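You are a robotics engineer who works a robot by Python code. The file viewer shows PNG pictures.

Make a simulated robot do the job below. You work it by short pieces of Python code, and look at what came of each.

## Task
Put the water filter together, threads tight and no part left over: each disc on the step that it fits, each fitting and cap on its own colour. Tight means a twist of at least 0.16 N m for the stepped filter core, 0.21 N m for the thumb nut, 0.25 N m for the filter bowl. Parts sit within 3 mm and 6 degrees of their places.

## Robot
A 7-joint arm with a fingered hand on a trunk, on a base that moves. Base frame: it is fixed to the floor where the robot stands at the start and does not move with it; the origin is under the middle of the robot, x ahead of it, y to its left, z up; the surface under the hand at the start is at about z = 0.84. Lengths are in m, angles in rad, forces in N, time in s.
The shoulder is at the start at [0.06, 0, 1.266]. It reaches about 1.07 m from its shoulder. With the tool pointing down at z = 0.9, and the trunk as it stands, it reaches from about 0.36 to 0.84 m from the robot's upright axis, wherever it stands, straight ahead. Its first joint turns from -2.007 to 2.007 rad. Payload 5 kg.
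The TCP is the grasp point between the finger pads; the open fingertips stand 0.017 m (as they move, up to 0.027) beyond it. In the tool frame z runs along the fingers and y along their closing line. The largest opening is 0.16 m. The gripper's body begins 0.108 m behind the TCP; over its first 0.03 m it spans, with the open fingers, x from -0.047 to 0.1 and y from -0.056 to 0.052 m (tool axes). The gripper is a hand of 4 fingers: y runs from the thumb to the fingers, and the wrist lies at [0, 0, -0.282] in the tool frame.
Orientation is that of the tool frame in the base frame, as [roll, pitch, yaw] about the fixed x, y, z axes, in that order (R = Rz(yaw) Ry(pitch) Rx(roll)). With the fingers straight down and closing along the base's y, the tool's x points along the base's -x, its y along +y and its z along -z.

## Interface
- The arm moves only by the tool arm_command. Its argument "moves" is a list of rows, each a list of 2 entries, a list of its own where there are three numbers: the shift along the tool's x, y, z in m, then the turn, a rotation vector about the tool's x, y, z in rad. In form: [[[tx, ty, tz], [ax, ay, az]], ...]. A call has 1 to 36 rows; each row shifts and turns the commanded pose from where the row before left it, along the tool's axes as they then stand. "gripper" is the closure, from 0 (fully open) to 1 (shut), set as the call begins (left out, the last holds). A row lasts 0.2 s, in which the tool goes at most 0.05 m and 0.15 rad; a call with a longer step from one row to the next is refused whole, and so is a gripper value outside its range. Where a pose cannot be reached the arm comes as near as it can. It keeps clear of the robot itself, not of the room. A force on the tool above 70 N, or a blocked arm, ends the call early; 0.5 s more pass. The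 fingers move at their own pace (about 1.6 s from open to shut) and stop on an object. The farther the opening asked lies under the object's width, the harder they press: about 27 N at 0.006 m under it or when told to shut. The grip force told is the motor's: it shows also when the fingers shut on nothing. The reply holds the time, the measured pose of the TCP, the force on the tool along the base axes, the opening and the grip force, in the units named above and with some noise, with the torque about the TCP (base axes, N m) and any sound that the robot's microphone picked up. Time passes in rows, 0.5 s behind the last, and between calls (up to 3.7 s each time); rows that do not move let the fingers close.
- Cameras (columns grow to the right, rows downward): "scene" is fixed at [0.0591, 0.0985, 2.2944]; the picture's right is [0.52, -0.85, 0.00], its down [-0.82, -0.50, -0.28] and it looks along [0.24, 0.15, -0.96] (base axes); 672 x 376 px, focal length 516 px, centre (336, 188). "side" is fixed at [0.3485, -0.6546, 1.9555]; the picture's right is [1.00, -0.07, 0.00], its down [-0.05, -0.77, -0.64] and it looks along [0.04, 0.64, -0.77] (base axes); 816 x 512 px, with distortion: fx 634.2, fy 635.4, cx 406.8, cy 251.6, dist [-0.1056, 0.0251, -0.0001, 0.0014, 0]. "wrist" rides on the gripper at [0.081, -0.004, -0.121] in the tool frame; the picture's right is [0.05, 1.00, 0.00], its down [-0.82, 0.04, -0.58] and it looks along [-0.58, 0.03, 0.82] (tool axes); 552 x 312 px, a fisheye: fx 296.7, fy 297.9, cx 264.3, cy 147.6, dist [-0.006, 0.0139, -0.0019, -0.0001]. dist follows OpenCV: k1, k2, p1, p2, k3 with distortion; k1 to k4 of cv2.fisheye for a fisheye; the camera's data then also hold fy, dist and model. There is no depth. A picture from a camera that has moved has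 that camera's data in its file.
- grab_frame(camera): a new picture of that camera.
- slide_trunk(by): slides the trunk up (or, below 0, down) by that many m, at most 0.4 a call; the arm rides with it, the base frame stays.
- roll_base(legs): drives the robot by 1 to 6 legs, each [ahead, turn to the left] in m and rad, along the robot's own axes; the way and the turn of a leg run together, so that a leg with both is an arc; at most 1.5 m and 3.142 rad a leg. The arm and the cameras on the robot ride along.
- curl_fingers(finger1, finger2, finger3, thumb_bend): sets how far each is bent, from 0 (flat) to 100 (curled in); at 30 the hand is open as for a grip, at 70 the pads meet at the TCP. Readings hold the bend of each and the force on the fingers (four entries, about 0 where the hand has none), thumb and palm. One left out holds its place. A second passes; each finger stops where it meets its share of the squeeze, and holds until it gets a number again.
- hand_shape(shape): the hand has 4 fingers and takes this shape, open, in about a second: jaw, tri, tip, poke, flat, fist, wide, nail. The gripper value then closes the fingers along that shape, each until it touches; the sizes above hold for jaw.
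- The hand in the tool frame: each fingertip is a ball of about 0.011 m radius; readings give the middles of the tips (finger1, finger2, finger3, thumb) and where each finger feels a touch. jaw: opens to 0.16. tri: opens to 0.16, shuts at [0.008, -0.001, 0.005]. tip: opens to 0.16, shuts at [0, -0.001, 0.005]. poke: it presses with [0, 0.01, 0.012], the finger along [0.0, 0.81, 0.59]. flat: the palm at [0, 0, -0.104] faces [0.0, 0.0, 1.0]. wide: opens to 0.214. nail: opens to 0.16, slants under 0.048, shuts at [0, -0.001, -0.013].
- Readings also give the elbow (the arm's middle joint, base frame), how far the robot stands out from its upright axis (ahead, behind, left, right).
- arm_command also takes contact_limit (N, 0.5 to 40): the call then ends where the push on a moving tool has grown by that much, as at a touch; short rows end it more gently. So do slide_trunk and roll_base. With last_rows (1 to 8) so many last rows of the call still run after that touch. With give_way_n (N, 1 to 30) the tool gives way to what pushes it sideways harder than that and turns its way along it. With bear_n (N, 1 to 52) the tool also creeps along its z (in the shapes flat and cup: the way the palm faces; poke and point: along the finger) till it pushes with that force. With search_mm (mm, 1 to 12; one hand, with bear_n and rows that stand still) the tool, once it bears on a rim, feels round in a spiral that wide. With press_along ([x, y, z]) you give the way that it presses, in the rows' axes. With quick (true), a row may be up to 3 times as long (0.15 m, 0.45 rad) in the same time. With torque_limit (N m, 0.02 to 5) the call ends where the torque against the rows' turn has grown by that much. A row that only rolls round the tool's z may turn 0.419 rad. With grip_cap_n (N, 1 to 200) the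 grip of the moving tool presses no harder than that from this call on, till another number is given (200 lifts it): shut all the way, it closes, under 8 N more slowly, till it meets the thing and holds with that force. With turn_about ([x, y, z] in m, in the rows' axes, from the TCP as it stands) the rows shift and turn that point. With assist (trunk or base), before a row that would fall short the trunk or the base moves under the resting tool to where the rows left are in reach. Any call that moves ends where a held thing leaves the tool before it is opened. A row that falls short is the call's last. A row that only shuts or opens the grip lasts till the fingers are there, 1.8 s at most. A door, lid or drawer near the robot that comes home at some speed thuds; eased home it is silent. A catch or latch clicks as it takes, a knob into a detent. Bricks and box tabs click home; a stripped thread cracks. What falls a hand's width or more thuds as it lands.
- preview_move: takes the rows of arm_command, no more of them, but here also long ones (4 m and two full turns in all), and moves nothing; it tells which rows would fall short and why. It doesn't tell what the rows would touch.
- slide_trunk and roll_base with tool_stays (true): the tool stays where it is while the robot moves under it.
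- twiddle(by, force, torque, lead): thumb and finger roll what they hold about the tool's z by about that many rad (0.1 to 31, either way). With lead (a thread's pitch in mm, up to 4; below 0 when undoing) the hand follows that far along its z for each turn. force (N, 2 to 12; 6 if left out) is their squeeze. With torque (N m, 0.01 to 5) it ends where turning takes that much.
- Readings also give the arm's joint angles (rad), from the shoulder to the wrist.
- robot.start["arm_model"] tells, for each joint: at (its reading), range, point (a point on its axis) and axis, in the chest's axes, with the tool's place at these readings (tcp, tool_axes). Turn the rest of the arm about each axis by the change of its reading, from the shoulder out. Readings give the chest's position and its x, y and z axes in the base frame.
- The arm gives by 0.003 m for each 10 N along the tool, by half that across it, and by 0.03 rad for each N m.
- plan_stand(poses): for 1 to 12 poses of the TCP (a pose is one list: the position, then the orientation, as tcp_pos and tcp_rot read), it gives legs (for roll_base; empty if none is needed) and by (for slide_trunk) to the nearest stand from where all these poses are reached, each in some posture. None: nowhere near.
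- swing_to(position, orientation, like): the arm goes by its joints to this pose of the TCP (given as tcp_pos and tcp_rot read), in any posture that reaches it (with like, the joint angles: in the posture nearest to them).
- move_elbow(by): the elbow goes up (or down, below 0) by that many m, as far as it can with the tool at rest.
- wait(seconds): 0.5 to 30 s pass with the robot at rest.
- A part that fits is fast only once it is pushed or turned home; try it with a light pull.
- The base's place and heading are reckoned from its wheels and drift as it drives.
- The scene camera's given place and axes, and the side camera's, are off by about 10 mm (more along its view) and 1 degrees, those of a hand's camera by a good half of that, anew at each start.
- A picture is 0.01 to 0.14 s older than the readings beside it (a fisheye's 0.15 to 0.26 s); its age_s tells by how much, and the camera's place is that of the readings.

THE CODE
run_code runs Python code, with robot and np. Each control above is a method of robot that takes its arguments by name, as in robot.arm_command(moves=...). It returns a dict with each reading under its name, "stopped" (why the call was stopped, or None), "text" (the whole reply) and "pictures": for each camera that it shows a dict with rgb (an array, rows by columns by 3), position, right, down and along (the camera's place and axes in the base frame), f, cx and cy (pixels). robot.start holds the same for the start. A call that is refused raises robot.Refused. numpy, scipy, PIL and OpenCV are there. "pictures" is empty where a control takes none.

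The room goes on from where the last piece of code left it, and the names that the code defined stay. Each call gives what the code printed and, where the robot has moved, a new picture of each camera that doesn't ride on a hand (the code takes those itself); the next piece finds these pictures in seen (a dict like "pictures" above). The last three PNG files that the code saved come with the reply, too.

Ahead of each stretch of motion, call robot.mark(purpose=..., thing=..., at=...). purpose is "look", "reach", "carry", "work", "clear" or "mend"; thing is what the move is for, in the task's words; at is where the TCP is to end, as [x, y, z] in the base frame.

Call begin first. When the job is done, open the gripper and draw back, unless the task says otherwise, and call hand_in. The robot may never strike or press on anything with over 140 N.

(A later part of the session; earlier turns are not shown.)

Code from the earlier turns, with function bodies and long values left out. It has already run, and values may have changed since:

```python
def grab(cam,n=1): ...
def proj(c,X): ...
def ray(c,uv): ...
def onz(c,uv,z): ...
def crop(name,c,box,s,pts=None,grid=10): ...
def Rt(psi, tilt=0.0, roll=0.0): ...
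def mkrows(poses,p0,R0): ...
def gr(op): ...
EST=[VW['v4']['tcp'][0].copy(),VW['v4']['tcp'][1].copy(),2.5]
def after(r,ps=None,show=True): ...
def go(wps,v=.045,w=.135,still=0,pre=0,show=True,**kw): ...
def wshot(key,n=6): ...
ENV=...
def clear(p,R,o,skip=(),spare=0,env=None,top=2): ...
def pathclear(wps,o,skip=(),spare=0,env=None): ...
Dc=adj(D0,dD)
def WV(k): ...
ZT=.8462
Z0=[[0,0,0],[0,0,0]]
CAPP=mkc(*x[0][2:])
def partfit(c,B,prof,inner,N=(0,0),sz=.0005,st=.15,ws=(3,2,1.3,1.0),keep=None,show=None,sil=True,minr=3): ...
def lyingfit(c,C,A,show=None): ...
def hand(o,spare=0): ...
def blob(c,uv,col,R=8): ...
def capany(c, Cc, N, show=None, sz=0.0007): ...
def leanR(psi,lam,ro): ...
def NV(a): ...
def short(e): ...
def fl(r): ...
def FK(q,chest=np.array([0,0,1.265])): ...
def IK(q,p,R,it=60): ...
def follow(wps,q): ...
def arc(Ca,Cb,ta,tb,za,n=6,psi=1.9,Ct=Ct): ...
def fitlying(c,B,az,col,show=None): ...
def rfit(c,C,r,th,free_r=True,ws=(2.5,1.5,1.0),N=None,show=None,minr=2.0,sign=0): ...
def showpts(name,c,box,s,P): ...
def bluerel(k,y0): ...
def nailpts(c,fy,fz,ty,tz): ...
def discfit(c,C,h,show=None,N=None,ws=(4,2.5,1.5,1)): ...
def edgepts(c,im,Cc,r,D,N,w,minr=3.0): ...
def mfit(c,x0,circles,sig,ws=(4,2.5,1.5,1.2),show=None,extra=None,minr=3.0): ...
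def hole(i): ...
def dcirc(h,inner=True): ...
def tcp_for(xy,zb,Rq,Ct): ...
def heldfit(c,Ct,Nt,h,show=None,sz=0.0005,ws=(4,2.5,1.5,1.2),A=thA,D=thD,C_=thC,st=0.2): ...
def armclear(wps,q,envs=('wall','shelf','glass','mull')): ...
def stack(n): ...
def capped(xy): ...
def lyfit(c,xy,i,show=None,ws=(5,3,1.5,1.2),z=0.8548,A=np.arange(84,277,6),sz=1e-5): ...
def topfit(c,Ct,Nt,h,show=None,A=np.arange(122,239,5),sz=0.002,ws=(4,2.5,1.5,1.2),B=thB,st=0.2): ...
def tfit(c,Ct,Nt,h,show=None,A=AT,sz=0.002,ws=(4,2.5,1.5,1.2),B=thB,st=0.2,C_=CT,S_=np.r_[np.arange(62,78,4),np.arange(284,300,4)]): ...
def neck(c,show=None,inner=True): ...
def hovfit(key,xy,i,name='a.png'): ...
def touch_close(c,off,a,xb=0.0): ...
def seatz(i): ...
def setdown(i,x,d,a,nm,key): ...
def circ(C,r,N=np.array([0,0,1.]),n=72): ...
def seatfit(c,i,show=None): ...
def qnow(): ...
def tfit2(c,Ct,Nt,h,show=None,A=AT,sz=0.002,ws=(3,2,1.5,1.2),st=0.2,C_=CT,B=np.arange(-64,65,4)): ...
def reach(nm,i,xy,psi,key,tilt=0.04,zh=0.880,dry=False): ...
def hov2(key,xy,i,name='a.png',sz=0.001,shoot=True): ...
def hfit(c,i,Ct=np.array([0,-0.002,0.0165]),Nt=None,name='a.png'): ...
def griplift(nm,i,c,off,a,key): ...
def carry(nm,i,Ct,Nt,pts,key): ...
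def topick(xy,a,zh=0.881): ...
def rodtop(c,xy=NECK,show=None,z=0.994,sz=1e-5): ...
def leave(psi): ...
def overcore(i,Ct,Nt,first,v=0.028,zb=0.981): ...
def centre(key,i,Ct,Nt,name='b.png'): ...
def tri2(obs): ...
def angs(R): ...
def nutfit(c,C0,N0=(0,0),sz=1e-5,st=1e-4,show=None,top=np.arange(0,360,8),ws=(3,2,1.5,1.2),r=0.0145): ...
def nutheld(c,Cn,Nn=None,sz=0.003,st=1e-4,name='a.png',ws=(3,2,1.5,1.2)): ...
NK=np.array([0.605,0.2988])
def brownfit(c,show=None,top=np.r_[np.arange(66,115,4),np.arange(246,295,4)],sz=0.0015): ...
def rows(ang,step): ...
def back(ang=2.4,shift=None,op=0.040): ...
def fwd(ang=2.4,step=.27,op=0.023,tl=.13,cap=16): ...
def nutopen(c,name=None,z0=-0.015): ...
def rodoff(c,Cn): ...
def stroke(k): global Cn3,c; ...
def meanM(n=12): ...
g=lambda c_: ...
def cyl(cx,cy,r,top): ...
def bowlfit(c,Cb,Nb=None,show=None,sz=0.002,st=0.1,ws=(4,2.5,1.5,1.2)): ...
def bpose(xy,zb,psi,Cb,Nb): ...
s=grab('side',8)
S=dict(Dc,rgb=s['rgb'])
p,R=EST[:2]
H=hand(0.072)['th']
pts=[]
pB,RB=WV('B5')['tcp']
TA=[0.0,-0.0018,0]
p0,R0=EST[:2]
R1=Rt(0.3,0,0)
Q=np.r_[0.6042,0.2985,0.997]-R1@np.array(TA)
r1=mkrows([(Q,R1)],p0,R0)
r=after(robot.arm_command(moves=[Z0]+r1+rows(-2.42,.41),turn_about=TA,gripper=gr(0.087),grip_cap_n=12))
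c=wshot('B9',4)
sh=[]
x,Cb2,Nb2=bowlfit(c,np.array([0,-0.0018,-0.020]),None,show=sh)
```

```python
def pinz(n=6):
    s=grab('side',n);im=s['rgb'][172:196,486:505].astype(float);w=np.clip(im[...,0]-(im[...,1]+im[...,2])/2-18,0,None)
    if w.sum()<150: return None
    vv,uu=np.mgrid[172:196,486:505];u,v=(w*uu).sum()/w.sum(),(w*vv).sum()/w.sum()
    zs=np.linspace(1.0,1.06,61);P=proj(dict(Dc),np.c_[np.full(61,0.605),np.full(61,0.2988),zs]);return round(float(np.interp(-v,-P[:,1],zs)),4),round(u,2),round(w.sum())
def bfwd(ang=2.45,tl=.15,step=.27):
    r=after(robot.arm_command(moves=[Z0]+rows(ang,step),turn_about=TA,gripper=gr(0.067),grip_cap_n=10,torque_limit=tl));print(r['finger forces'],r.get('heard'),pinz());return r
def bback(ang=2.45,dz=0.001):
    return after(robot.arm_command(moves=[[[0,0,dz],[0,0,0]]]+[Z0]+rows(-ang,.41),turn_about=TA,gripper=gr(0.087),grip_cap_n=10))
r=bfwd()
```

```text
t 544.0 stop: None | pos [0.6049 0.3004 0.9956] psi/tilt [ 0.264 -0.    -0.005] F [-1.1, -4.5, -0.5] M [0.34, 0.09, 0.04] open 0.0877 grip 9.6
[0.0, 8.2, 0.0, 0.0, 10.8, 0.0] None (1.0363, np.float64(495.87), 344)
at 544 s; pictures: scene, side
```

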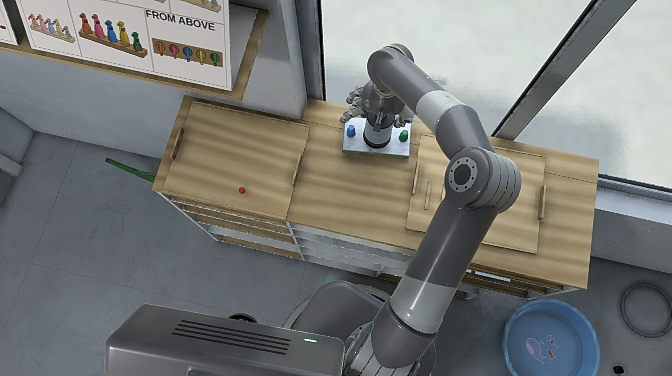

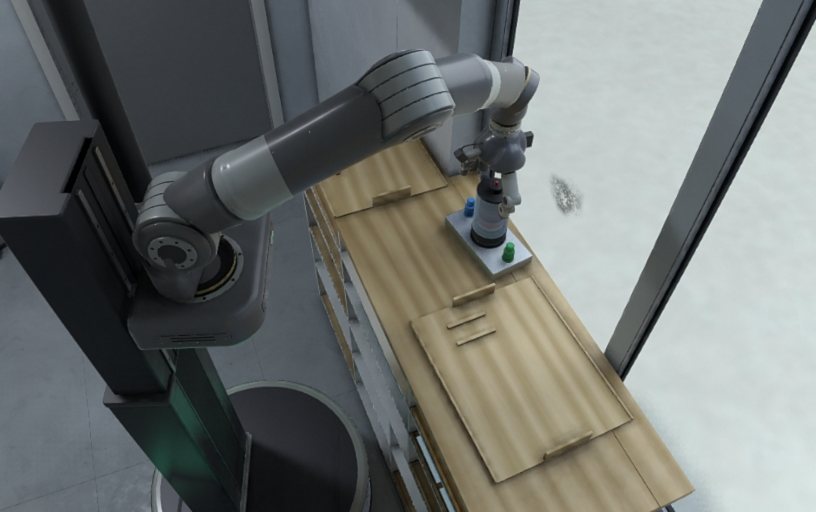

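```python
print(r['text'])
c=wshot('B10',4);sh=[];x,Cb2,Nb2=bowlfit(c,np.array([0,-0.0018,-0.020]),None,show=sh);print(x,Cb2,Nb2)
showpts('a.png',c,(60,0,470,280),2,np.vstack(sh))
s=grab('side',8);S=dict(Dc,rgb=s['rgb']);crop('b.png',S,(440,130,545,265),7)
```

```text
clock: 544.0
tcp_pos: [0.6049, 0.3004, 0.9956]
tcp_rot: [3.137, 0.0, -2.878]
contact_force: [-1.1, -4.5, -0.5]
moment: [0.34, 0.09, 0.04]
opening: 0.0877
grasp_force: 9.6
shape: nail
bend: [27.0, 52.0, 27.0, 49.0]
finger forces: [0.0, 8.2, 0.0, 0.0, 10.8, 0.0]
fingertips: [[0.0296, 0.0948, 0.006], [0.0002, 0.0466, 0.0059], [-0.0299, 0.0938, 0.0047], [-0.0005, -0.0497, 0.0023]]
touch: [-, [-0.0016, 0.0384, 0.0059], -, [0.0013, -0.0401, 0.0032]]
joint angles: [0.031, 0.976, 0.822, 1.515, 2.672, -1.182, 2.637]
elbow: [0.3963, 0.0181, 1.4618]
joints allow a turn about the tool's z of: [0.524, -6.283]
trunk travel left (down, up): [-0.877, 0.113]
robot x, y, heading: [-0.0012, 0.0051, 0.001]
stands out: [0.668, 0.302, 0.413, 0.345]
chest position: [0.0003, -0.0013, 1.268]
chest axes: [[1.0, 0.0, -0.0002], [0.0, 1.0, 0.0002], [0.0002, -0.0002, 1.0]]
shot B10 tcp [0.6044 0.2995 0.9955] [ 0.2645 -0.0002 -0.005 ]
(array([ 0.6039,  0.2982,  1.0164,  0.0013, -0.0012]), 0.19, [28, 21, 25, 8, 31]) [ 0.0009 -0.001  -0.0209] [-0.0008  0.0035 -1.    ]
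at 544 s; pictures: a.png, b.png
```

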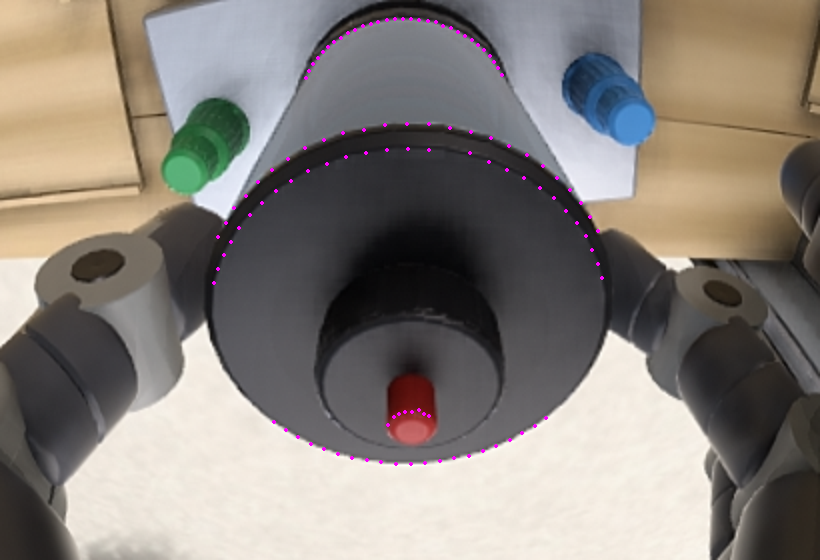

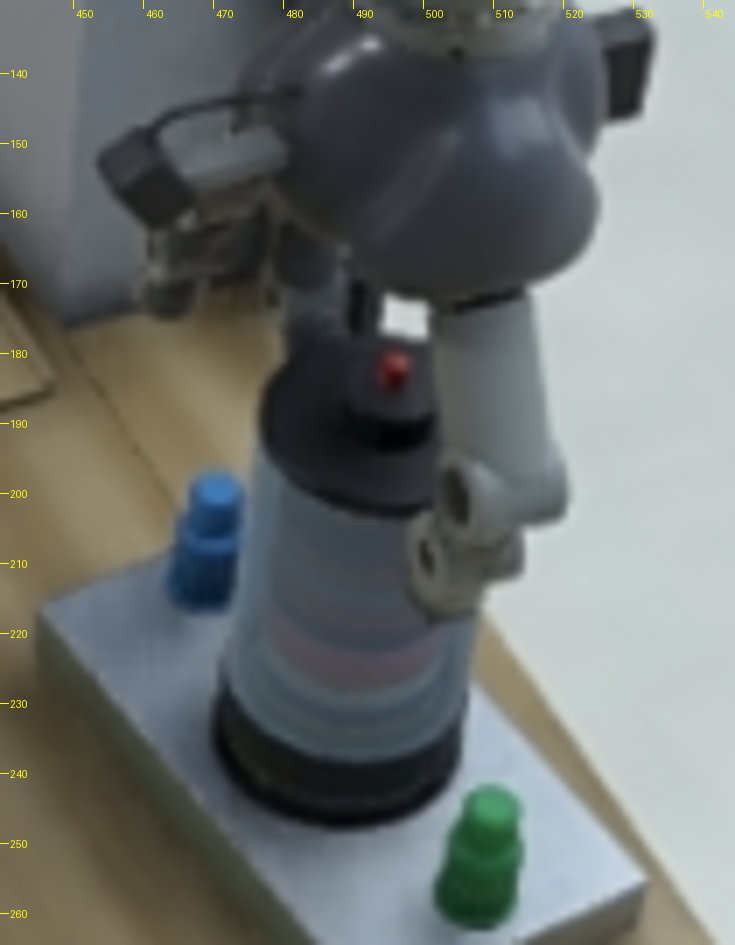

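```python
def bfwd(ang=2.45,tl=.15,step=.27):
    r=after(robot.arm_command(moves=[Z0]+rows(ang,step),turn_about=TA,gripper=gr(0.067),grip_cap_n=8.5,torque_limit=tl));print('   ',r['finger forces'],r.get('heard'),pinz());return r
for k in range(3):
    r=bback();r=bfwd()
    if r['stopped'] or r['moment'][2]>0.12: break
c=wshot('B11',4);x,Cb2,Nb2=bowlfit(c,Cb2,None);print(x,Cb2)
```

```text
t 546.1 stop: None | pos [0.6044 0.2968 0.9953] psi/tilt [ 2.727 -0.005 -0.005] F [-0.7, -0.4, 0.4] M [-0.02, -0.01, -0.01] open 0.0881 grip 0.2
t 549.1 stop: None | pos [0.6049 0.2999 0.9939] psi/tilt [ 0.265 -0.003  0.001] F [-1.5, -1.3, 0.1] M [0.17, 0.04, -0.05] open 0.0857 grip 8.8
    [0.0, 7.2, 0.0, 0.0, 8.9, 0.0] None (1.0355, np.float64(495.75), 356)
t 551.2 stop: None | pos [0.6041 0.2968 0.9948] psi/tilt [ 2.729 -0.001 -0.004] F [-0.3, -0.1, -0.2] M [-0.03, -0.02, -0.02] open 0.0884 grip 0.1
t 554.5 stop: None | pos [0.6042 0.2994 0.9925] psi/tilt [ 0.262 -0.008 -0.01 ] F [0.3, -2.4, 0.2] M [0.2, 0.06, 0.03] open 0.0667 grip 1.7
    [0.1, 3.4, 0.1, 0.1, 5.7, 0.0] None (1.0344, np.float64(495.63), 315)
t 556.6 stop: None | pos [0.6036 0.2976 0.9939] psi/tilt [ 2.733 -0.004 -0.003] F [0.0, -0.7, 0.9] M [-0.03, -0.01, 0.02] open 0.0893 grip 0.0
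t 560.1 stop: None | pos [0.6056 0.3014 0.9921] psi/tilt [ 0.264 -0.004  0.003] F [-1.8, 0.4, -0.4] M [-0.01, 0.01, 0.0] open 0.0701 grip 8.4
    [0.1, 8.3, 0.0, 0.1, 7.3, 0.0] None (1.0321, np.float64(495.6), 242)
shot B11 tcp [0.6045 0.301  0.9922] [ 0.2624 -0.0049  0.0047]
(array([ 0.6041,  0.2982,  1.0127,  0.0021, -0.0023]), 0.2, [28, 21, 25, 9, 31]) [ 0.0012 -0.0027 -0.0205]
at 560 s; pictures: scene, side
```

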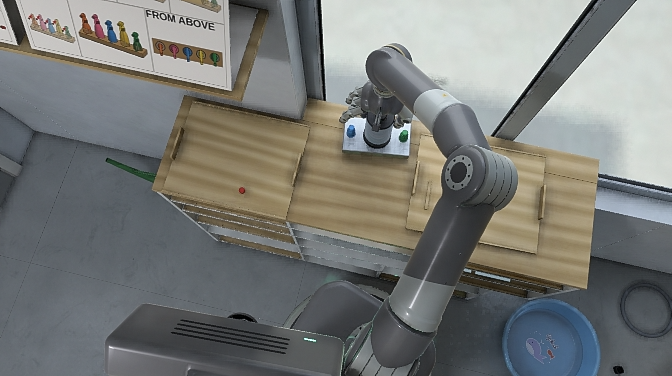

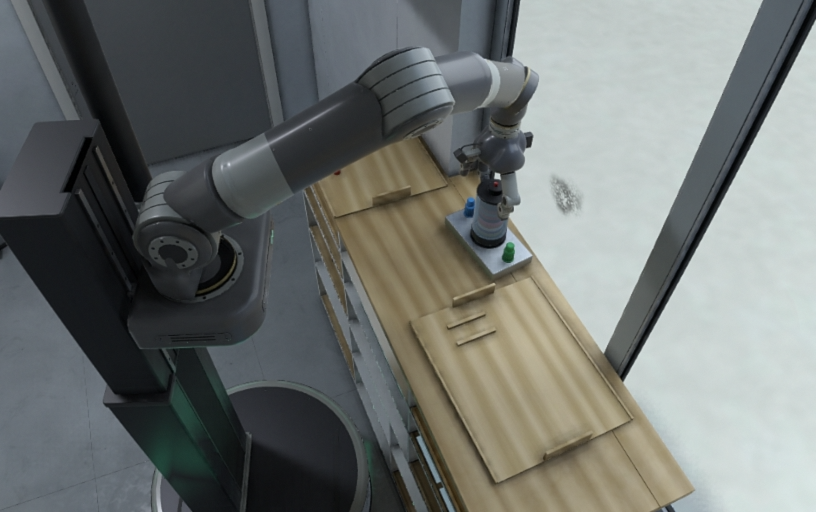

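```python
def bfwd(ang=2.45,tl=.15,step=.27):
    r=after(robot.arm_command(moves=[Z0]+rows(ang,step),turn_about=TA,gripper=gr(0.063),grip_cap_n=9,torque_limit=tl));print('   ',r['finger forces'],r.get('heard'),pinz());return r
for k in range(3):
    r=bback(dz=0.0012);r=bfwd()
    if r['stopped'] or r['moment'][2]>0.12: break
c=wshot('B12',4);x,Cb2,Nb2=bowlfit(c,Cb2,None);print(x,Cb2)
s=grab('side',8);S=dict(Dc,rgb=s['rgb']);crop('b.png',S,(455,170,535,265),11)
```

```text
t 562.2 stop: None | pos [0.6045 0.2967 0.9917] psi/tilt [ 2.724 -0.001 -0.005] F [0.1, 0.0, 0.3] M [-0.02, 0.0, -0.01] open 0.0885 grip 0.0
t 565.4 stop: None | pos [0.6044 0.3003 0.9918] psi/tilt [ 0.262 -0.002 -0.   ] F [-1.9, -0.9, 0.1] M [0.06, 0.01, 0.04] open 0.0713 grip 8.8
    [0.0, 7.7, 0.0, 0.0, 9.2, 0.1] None (1.0312, np.float64(495.54), 244)
t 567.5 stop: None | pos [0.6042 0.2976 0.9911] psi/tilt [ 2.726 -0.002 -0.006] F [0.2, 0.3, 0.1] M [-0.03, -0.01, 0.0] open 0.0866 grip 0.1
t 570.5 stop: None | pos [0.6046 0.2996 0.9904] psi/tilt [ 0.266 -0.002  0.005] F [-0.5, -0.7, -0.7] M [0.04, 0.02, 0.05] open 0.0708 grip 9.3
    [0.1, 9.2, 0.1, 0.0, 9.8, 0.0] None (1.0301, np.float64(495.49), 231)
t 572.5 stop: None | pos [0.6039 0.2962 0.9901] psi/tilt [ 2.732 -0.001 -0.008] F [0.4, 0.9, -0.8] M [0.0, 0.0, 0.04] open 0.0872 grip 0.0
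t 575.5 stop: None | pos [0.6048 0.2994 0.9895] psi/tilt [0.27  0.001 0.005] F [-0.3, -0.1, 0.0] M [-0.01, 0.0, 0.07] open 0.0704 grip 9.2
    [0.1, 9.1, 0.1, 0.1, 9.5, 0.0] None (1.0279, np.float64(495.52), 274)
shot B12 tcp [0.6041 0.2995 0.9892] [ 0.2678 -0.0002  0.0054]
(array([ 0.6035,  0.2977,  1.0083,  0.001 , -0.0006]), 0.21, [28, 21, 24, 8, 31]) [ 0.001  -0.0017 -0.019 ]
at 576 s; pictures: scene, side, b.png
```

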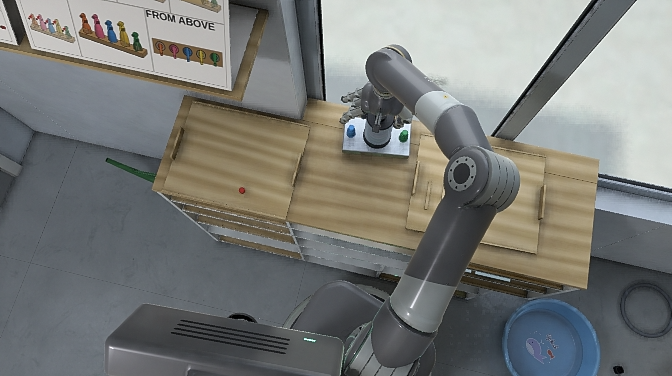

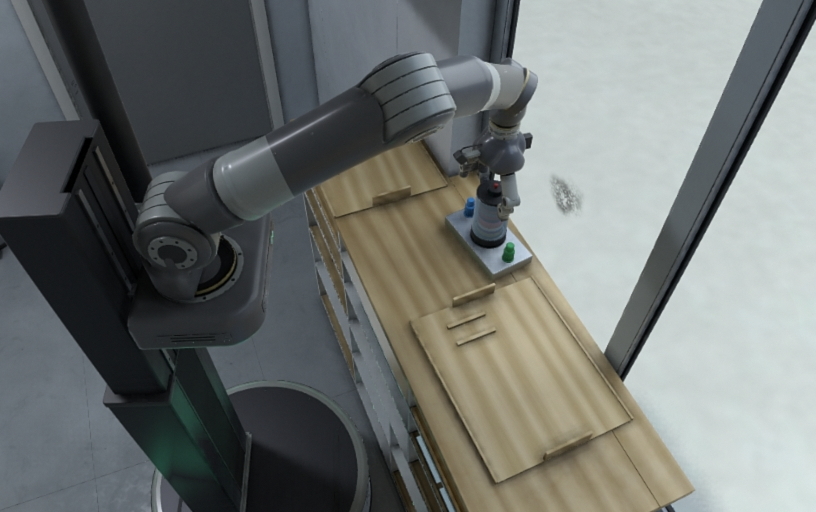

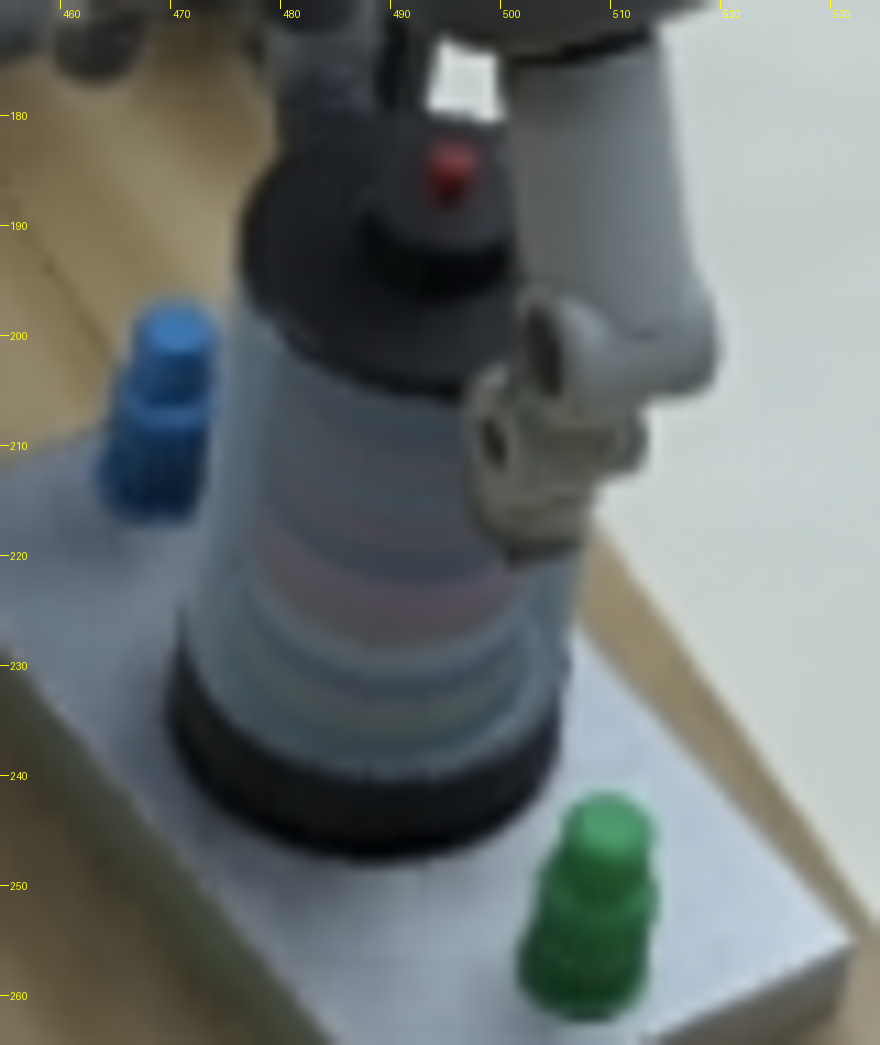

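```python
for k in range(3):
    r=bback(dz=0.0012);r=bfwd(step=.205,tl=.17)
    if r['stopped'] or r['moment'][2]>0.12: break
print(r['text'])
c=wshot('B13',4);x,Cb2,Nb2=bowlfit(c,Cb2,None);print(x,Cb2)
s=grab('side',8);S=dict(Dc,rgb=s['rgb']);crop('b.png',S,(455,170,535,265),11)
```

```text
t 577.6 stop: None | pos [0.6041 0.2967 0.9879] psi/tilt [ 2.727 -0.002 -0.002] F [0.8, 0.0, -0.2] M [0.04, -0.01, 0.0] open 0.0859 grip 0.1
t 581.2 stop: None | pos [0.6052 0.2998 0.9868] psi/tilt [ 0.27  -0.006 -0.002] F [-2.9, -3.3, -0.9] M [0.15, 0.04, 0.04] open 0.0691 grip 9.3
    [0.0, 8.8, 0.0, 0.1, 11.0, 0.0] None (1.0254, np.float64(495.29), 356)
t 583.4 stop: None | pos [0.6039 0.2973 0.9863] psi/tilt [ 2.724 -0.004 -0.007] F [-0.3, -0.8, -0.4] M [0.02, -0.01, 0.01] open 0.0873 grip 0.1
t 586.4 stop: stopped in row 9: the torque grew by the amount asked; the commanded pose is now the measured one | pos [0.6051 0.2982 0.9871] psi/tilt [ 1.524 -0.002  0.002] F [-0.2, -0.6, 1.1] M [-0.01, 0.01, -0.24] open 0.0707 grip 8.5
    [0.0, 7.8, 0.0, 0.0, 9.2, 0.0] None (1.026, np.float64(495.38), 214)
clock: 586.4
tcp_pos: [0.6051, 0.2982, 0.9871]
tcp_rot: [-3.14, -0.002, -1.618]
contact_force: [-0.2, -0.6, 1.1]
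moment: [-0.01, 0.01, -0.24]
opening: 0.0707
grasp_force: 8.5
shape: nail
bend: [27.0, 53.0, 27.0, 51.0]
finger forces: [0.0, 7.8, 0.0, 0.0, 9.2, 0.0]
fingertips: [[0.0295, 0.0942, 0.0042], [0.0006, 0.0454, 0.0049], [-0.0306, 0.0945, 0.0037], [-0.0002, -0.0501, 0.0036]]
touch: [-, [0.0, 0.0372, 0.005], -, [-0.0005, -0.0403, 0.0044]]
joint angles: [0.162, 1.154, 1.094, 1.522, 2.436, -1.372, 1.592]
elbow: [0.4228, -0.0263, 1.4088]
joints allow a turn about the tool's z of: [1.745, -5.236]
trunk travel left (down, up): [-0.878, 0.112]
robot x, y, heading: [-0.0012, 0.0051, 0.001]
stands out: [0.697, 0.302, 0.351, 0.345]
chest position: [0.0011, 0.0006, 1.2702]
chest axes: [[1.0, -0.0002, -0.0001], [0.0002, 1.0, 0.0], [0.0001, 0.0, 1.0]]
stopped in row 9: the torque grew by the amount asked; the commanded pose is now the measured one
shot B13 tcp [0.6039 0.2985 0.9872] [ 1.5236 -0.0016  0.0026]
(array([ 0.6059,  0.2982,  1.0063, -0.0009,  0.0008]), 0.18, [27, 20, 24, 10, 30]) [ 0.0002 -0.0021 -0.019 ]
at 586 s; pictures: scene, side, b.png
```

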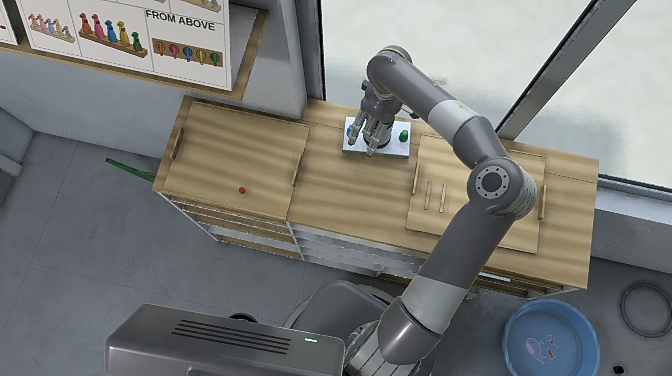

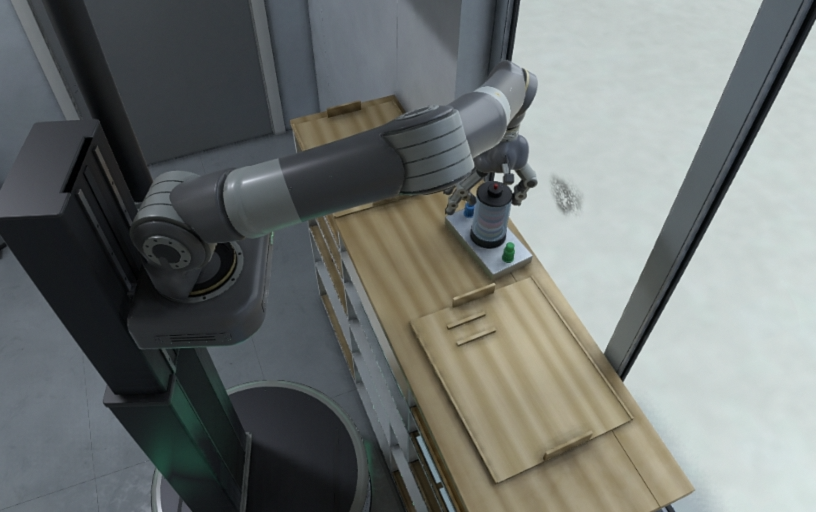

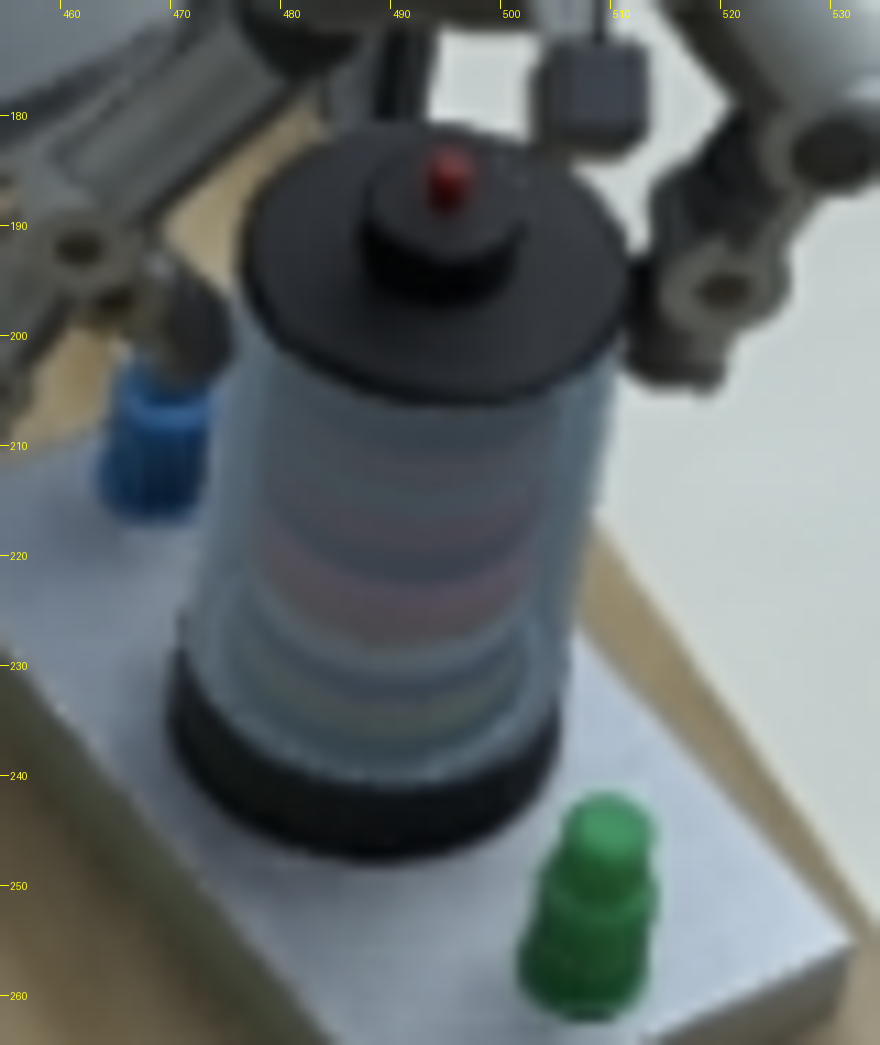

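```python
r=after(robot.arm_command(moves=rows(0.15,.025)+[Z0]*2,turn_about=TA,gripper=gr(0.060),grip_cap_n=16,torque_limit=.7));fl(r)
```

```text
t 589.4 stop: None | pos [0.6039 0.298  0.9861] psi/tilt [ 1.393 -0.004  0.001] F [-1.2, -0.1, 1.1] M [-0.01, 0.13, 0.48] open 0.0874 grip 16.1
['mean force: [-0.22, 0.19, 0.67]', 'bend: [26.0, 53.0, 27.0, 46.0]', 'finger forces: [0.0, 14.4, 0.0, 0.0, 14.3, 0.0]', 'touch: [-, [0.0, 0.037, 0.0041], -, [-0.0006, -0.04, 0.0042]]']
at 589 s; pictures: scene, side
```

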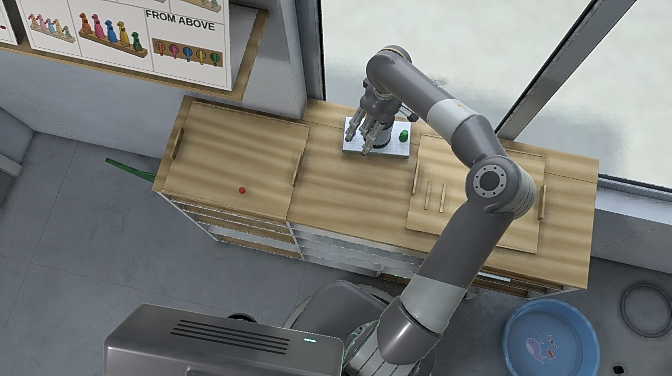

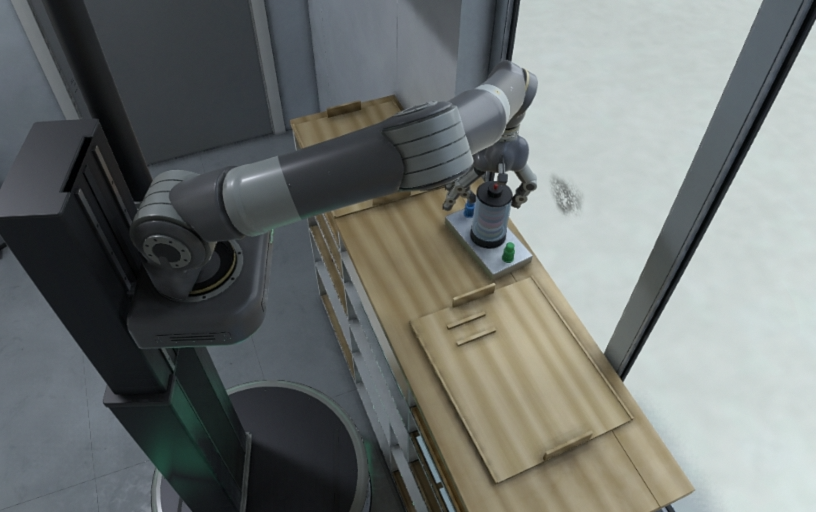

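```python
print(r.get('heard'),[l for l in r['text'].split('\n') if 'heard' in l])
p=EST[0].copy()
robot.mark(purpose='clear',thing='filter bowl',at=[0.597,0.305,1.06])
r=go([(p[0],p[1],1.035,1.39,0,0),(0.597,0.305,1.062,1.4,0,0)],v=0.03,pre=2,gripper=gr(0.088),grip_cap_n=16);fl(r)
f1_,f2_=cyl(0.605,0.2985,0.040,1.007),cyl(0.605,0.2985,0.015,1.031);ENV['bowl']=lambda P:np.minimum(f1_(P),f2_(P))
c=wshot('B14',4);crop('a.png',c,(130,0,400,200),4)
print(CAPP)
for k,uv in (('r1',(323.3,182.0)),('r2',(324.3,177.5))): print(k,onz(WV(k),np.array(uv),ZT+0.015))
crop('b.png',WV('r1'),(295,150,350,200),16)
```

```text
None []
t 591.2 stop: None | pos [0.5965 0.3045 1.0621] psi/tilt [1.388 0.004 0.001] F [0.2, -0.7, 0.1] M [0.04, 0.01, -0.01] open 0.0879 grip 0.1
['bend: [2.0, 48.0, 1.0, 48.0]', 'finger forces: [0.0, 0.0, 0.0, 0.0, 0.1, 0.0]']
shot B14 tcp [0.5964 0.3053 1.0624] [1.3871 0.0046 0.0008]
[(np.float64(0.009307835949856557), 0), (np.float64(0.009307835949856557), np.float64(0.01267553095127928)), (np.float64(0.007107835949856556), np.float64(0.01497553095127928))]
r1 [0.2548 0.548  0.8612]
r2 [0.2559 0.5483 0.8612]
at 591 s; pictures: scene, side, a.png, b.png
```

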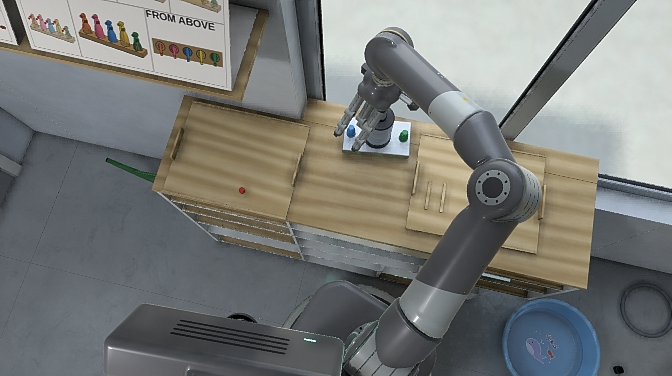

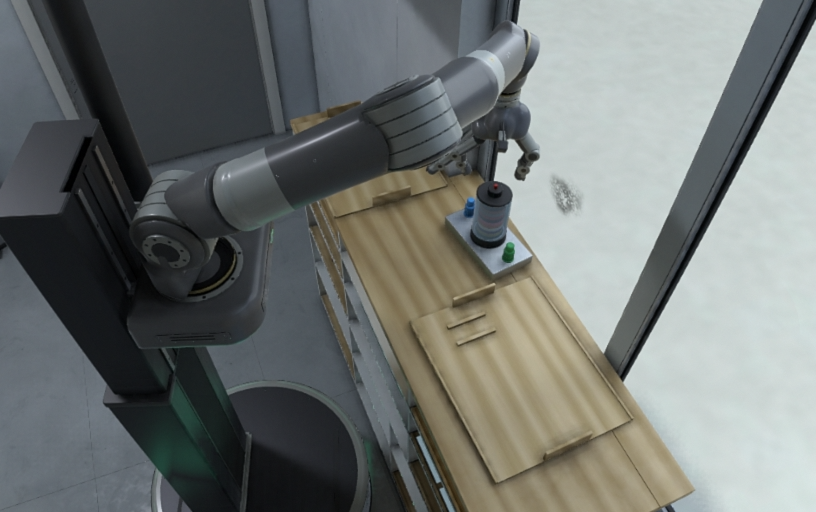

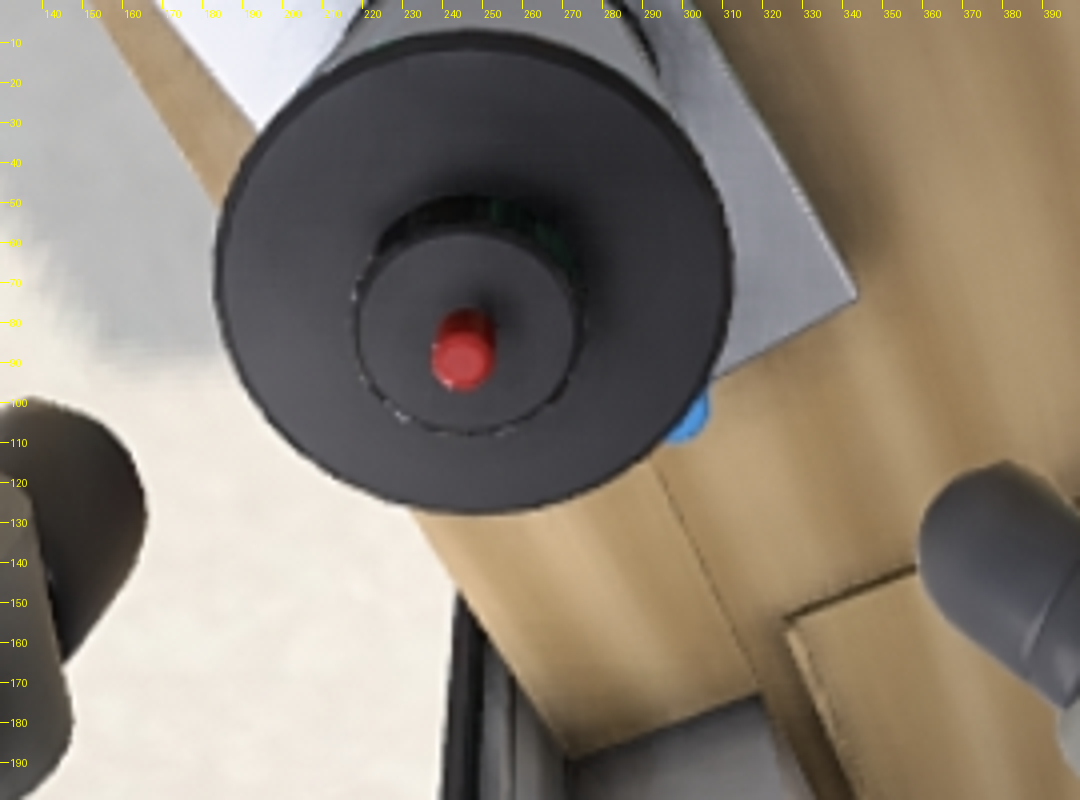

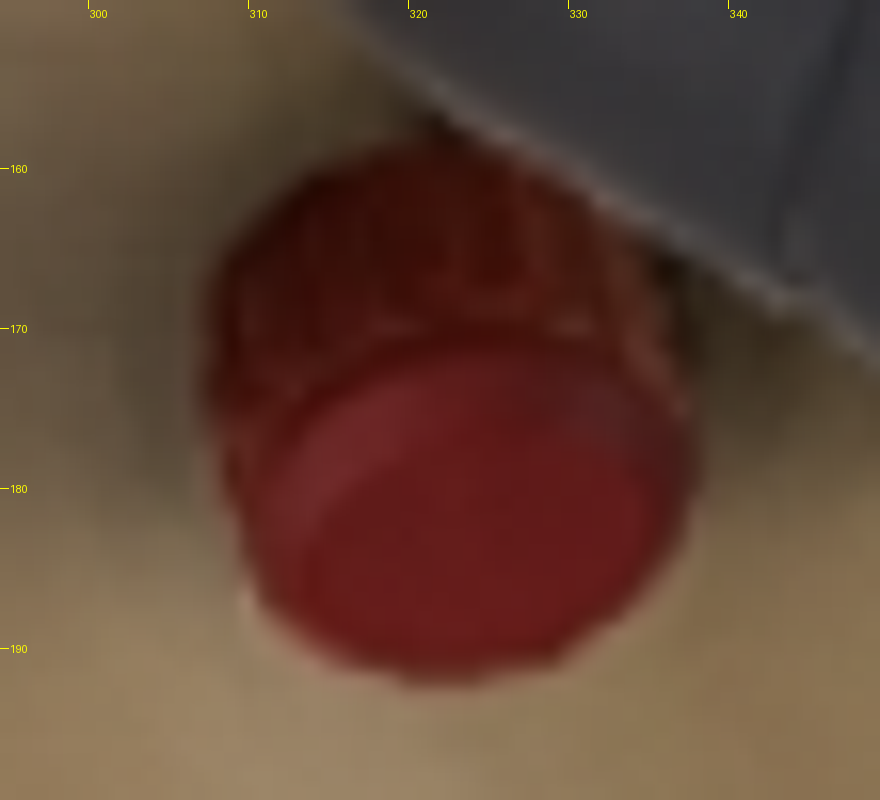

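```python
RC=np.array([0.2553,0.5487]);ENV['rcap']=cyl(*RC,0.0095,0.8612);SHAPE='nail'
a=(1.7,0.0,0.0);P=np.r_[RC,0.855]-Rt(*a)@np.array([0.0007,-0.0025,0])
wps=[(0.55,0.35,1.052,1.43,0,0),(0.45,0.425,0.975,1.52,0,0),(0.33,0.505,0.915,1.64,0,0),(P[0]+0.008,P[1]-0.005,0.884)+a,(P[0],P[1],0.868)+a]
pc=pathclear(wps,0.027,('floor',));ac=armclear(wps,qnow());print(pc,ac,clear(np.r_[P[:2],0.8535],Rt(*a),0.01,('rcap',),1,top=3))
if pc[0][0]>4 and ac[0][0]>0.025:
    robot.mark(purpose='reach',thing='red cap',at=[float(P[0]),float(P[1]),0.8535])
    r=go(wps,v=0.045,still=1,gripper=gr(0.022),grip_cap_n=9);fl(r);print(r['fingertips'])
    c=wshot('C1',4);crop('a.png',c,(190,70,340,200),7)
```

```text
((13.5, 'f2', 'rcap'), array([0.253, 0.549, 0.868])) ((0.064, 'glass', array([0.589, 0.313, 1.061])), array([-0.57,  1.28,  0.97,  1.63,  2.2 , -1.16,  2.19]), np.float64(0.0)) [(-8.2, 'f1', 'floor'), (-8.2, 'f3', 'floor'), (8.3, 'f2', 'floor')]
t 594.3 stop: None | pos [0.2536 0.5483 0.8662] psi/tilt [ 1.699 -0.005  0.001] F [-0.2, 0.3, 0.6] M [0.02, 0.01, 0.01] open 0.0225 grip 0.1
['bend: [1.0, 70.0, 1.0, 55.0]', 'finger forces: [0.1, 0.0, 0.0, 0.2, 0.1, 0.1]']
[[0.0304, 0.1248, -0.0145], [0.0002, 0.0206, -0.0116], [-0.0295, 0.1246, -0.0142], [0.0005, -0.0238, -0.0134]]
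shot C1 tcp [0.2529 0.5492 0.8666] [ 1.6988 -0.0048  0.0002]
at 594 s; pictures: scene, side, a.png
```

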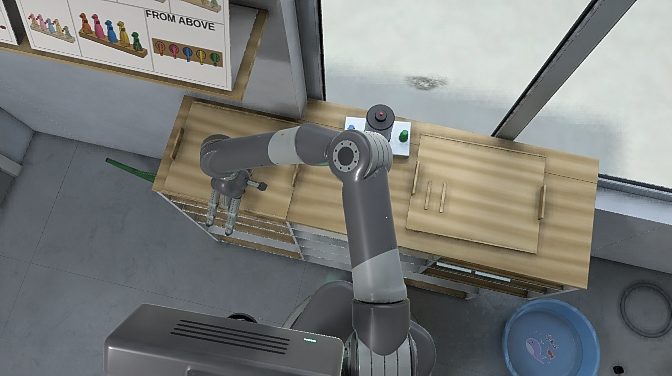

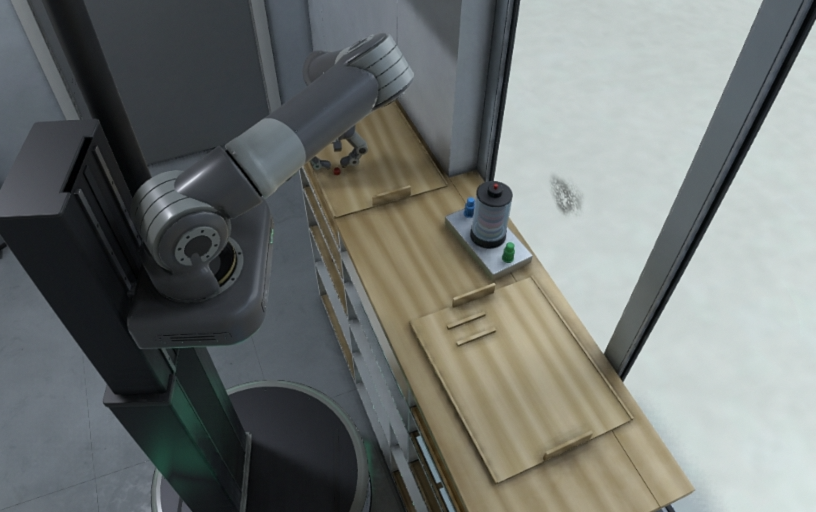

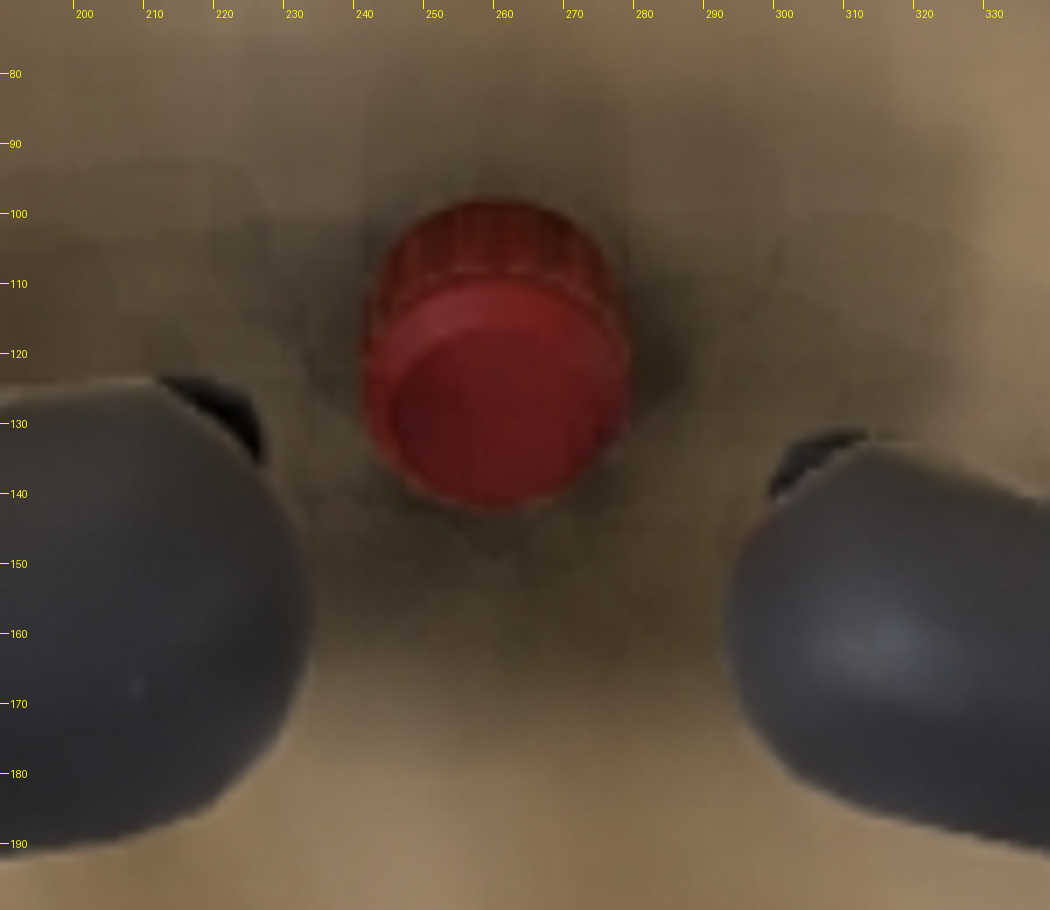

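```python
def capfit(c,Cc,Nc=None,sz=0.001,st=1e-4,name='a.png',far=True,ws=(3,2,1.5,1.2)):
    p,R=c['tcp'];sh=[];N=np.array([0,0,1.]) if Nc is None else R@Nc
    x=mfit(c,np.r_[p+R@Cc,N[:2]/N[2]],lambda x:[(0,0.0093,np.arange(-60,61,8)),(0.015,0.0071,np.arange(-60,61,10))]+([(0.015,0.0071,np.arange(150,211,8)),(0.0127,0.0093,np.r_[np.arange(80,125,8),np.arange(240,285,8)])] if far else []),[.003,.003,sz,st,st],ws=ws,show=sh,minr=1.5)
    Cc=R.T@(x[0][:3]-p);Nc=R.T@NV(x[0][3:5]);print('cap',x,Cc,Nc)
    if name: showpts(name,c,(205,80,325,190),8,np.vstack(sh))
    return x[0],Cc,Nc
p,R=c['tcp'];T=np.ravel(onz(c,np.array([260.2,128.5]),ZT+0.015));x,Cc,Nc=capfit(c,R.T@(np.r_[T[:2],ZT]-p))
```

```text
cap (array([ 0.2542,  0.5547,  0.8362, -0.    ,  0.    ]), 0.12, [16, 12, 7, 9]) [-0.0055 -0.002   0.0303] [ 0.0048 -0.0002 -1.    ]
at 594 s; pictures: a.png
```

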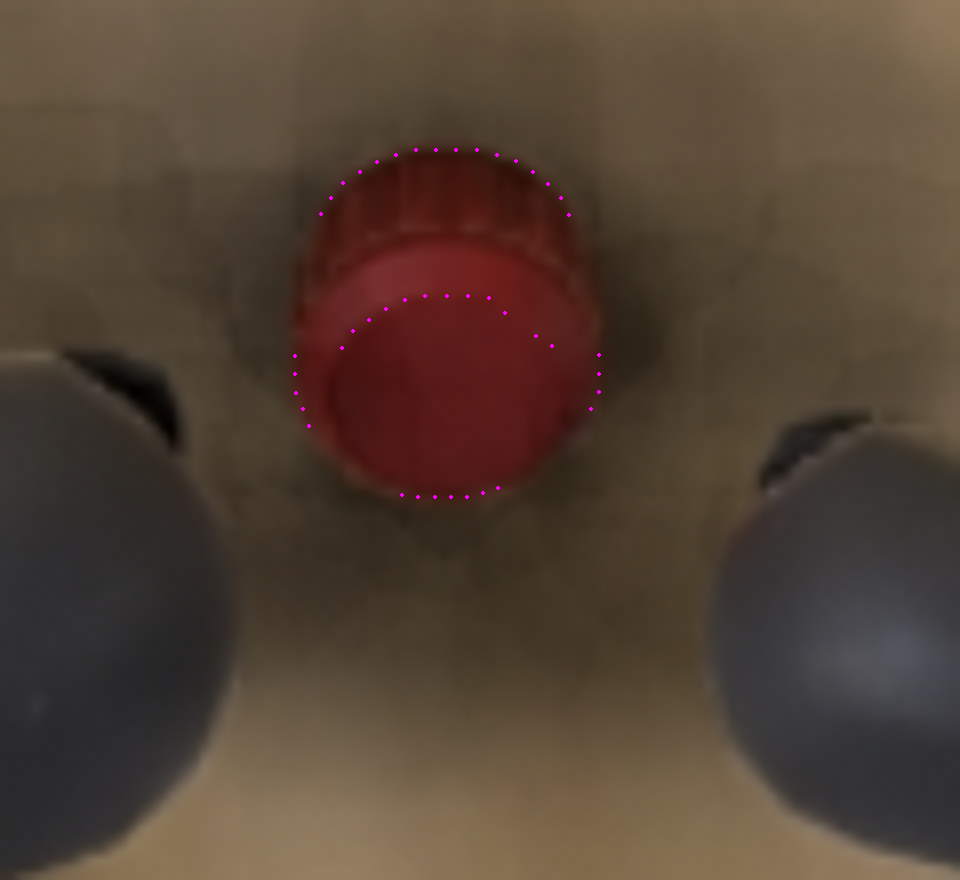

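```python
sh=[];x=mfit(c,[T[0],T[1],ZT,0,0,0.0087,0.0066,0.014,0.012],lambda x:[(0,x[5],np.arange(-60,61,8)),(x[7],x[6],np.r_[np.arange(-70,21,10),np.arange(150,211,8)]),(x[8],x[5],np.r_[np.arange(80,125,8),np.arange(240,285,8)]),(x[8],x[5]-.0003,np.arange(-40,41,10))],[.003,.003,1e-5,1e-4,1e-4,.002,.002,.003,.003],ws=(2,1.5,1.2),show=sh,minr=1.5)
print(x,R.T@(x[0][:3]-p));showpts('a.png',c,(205,80,325,190),8,np.vstack(sh))
```

```text
(array([ 0.2554,  0.5491,  0.8462, -0.    ,  0.    ,  0.0085,  0.0066,  0.0143,  0.0118]), 0.12, [16, 16, 11, 9]) [ 0.0003 -0.0024  0.0204]
at 594 s; pictures: a.png
```

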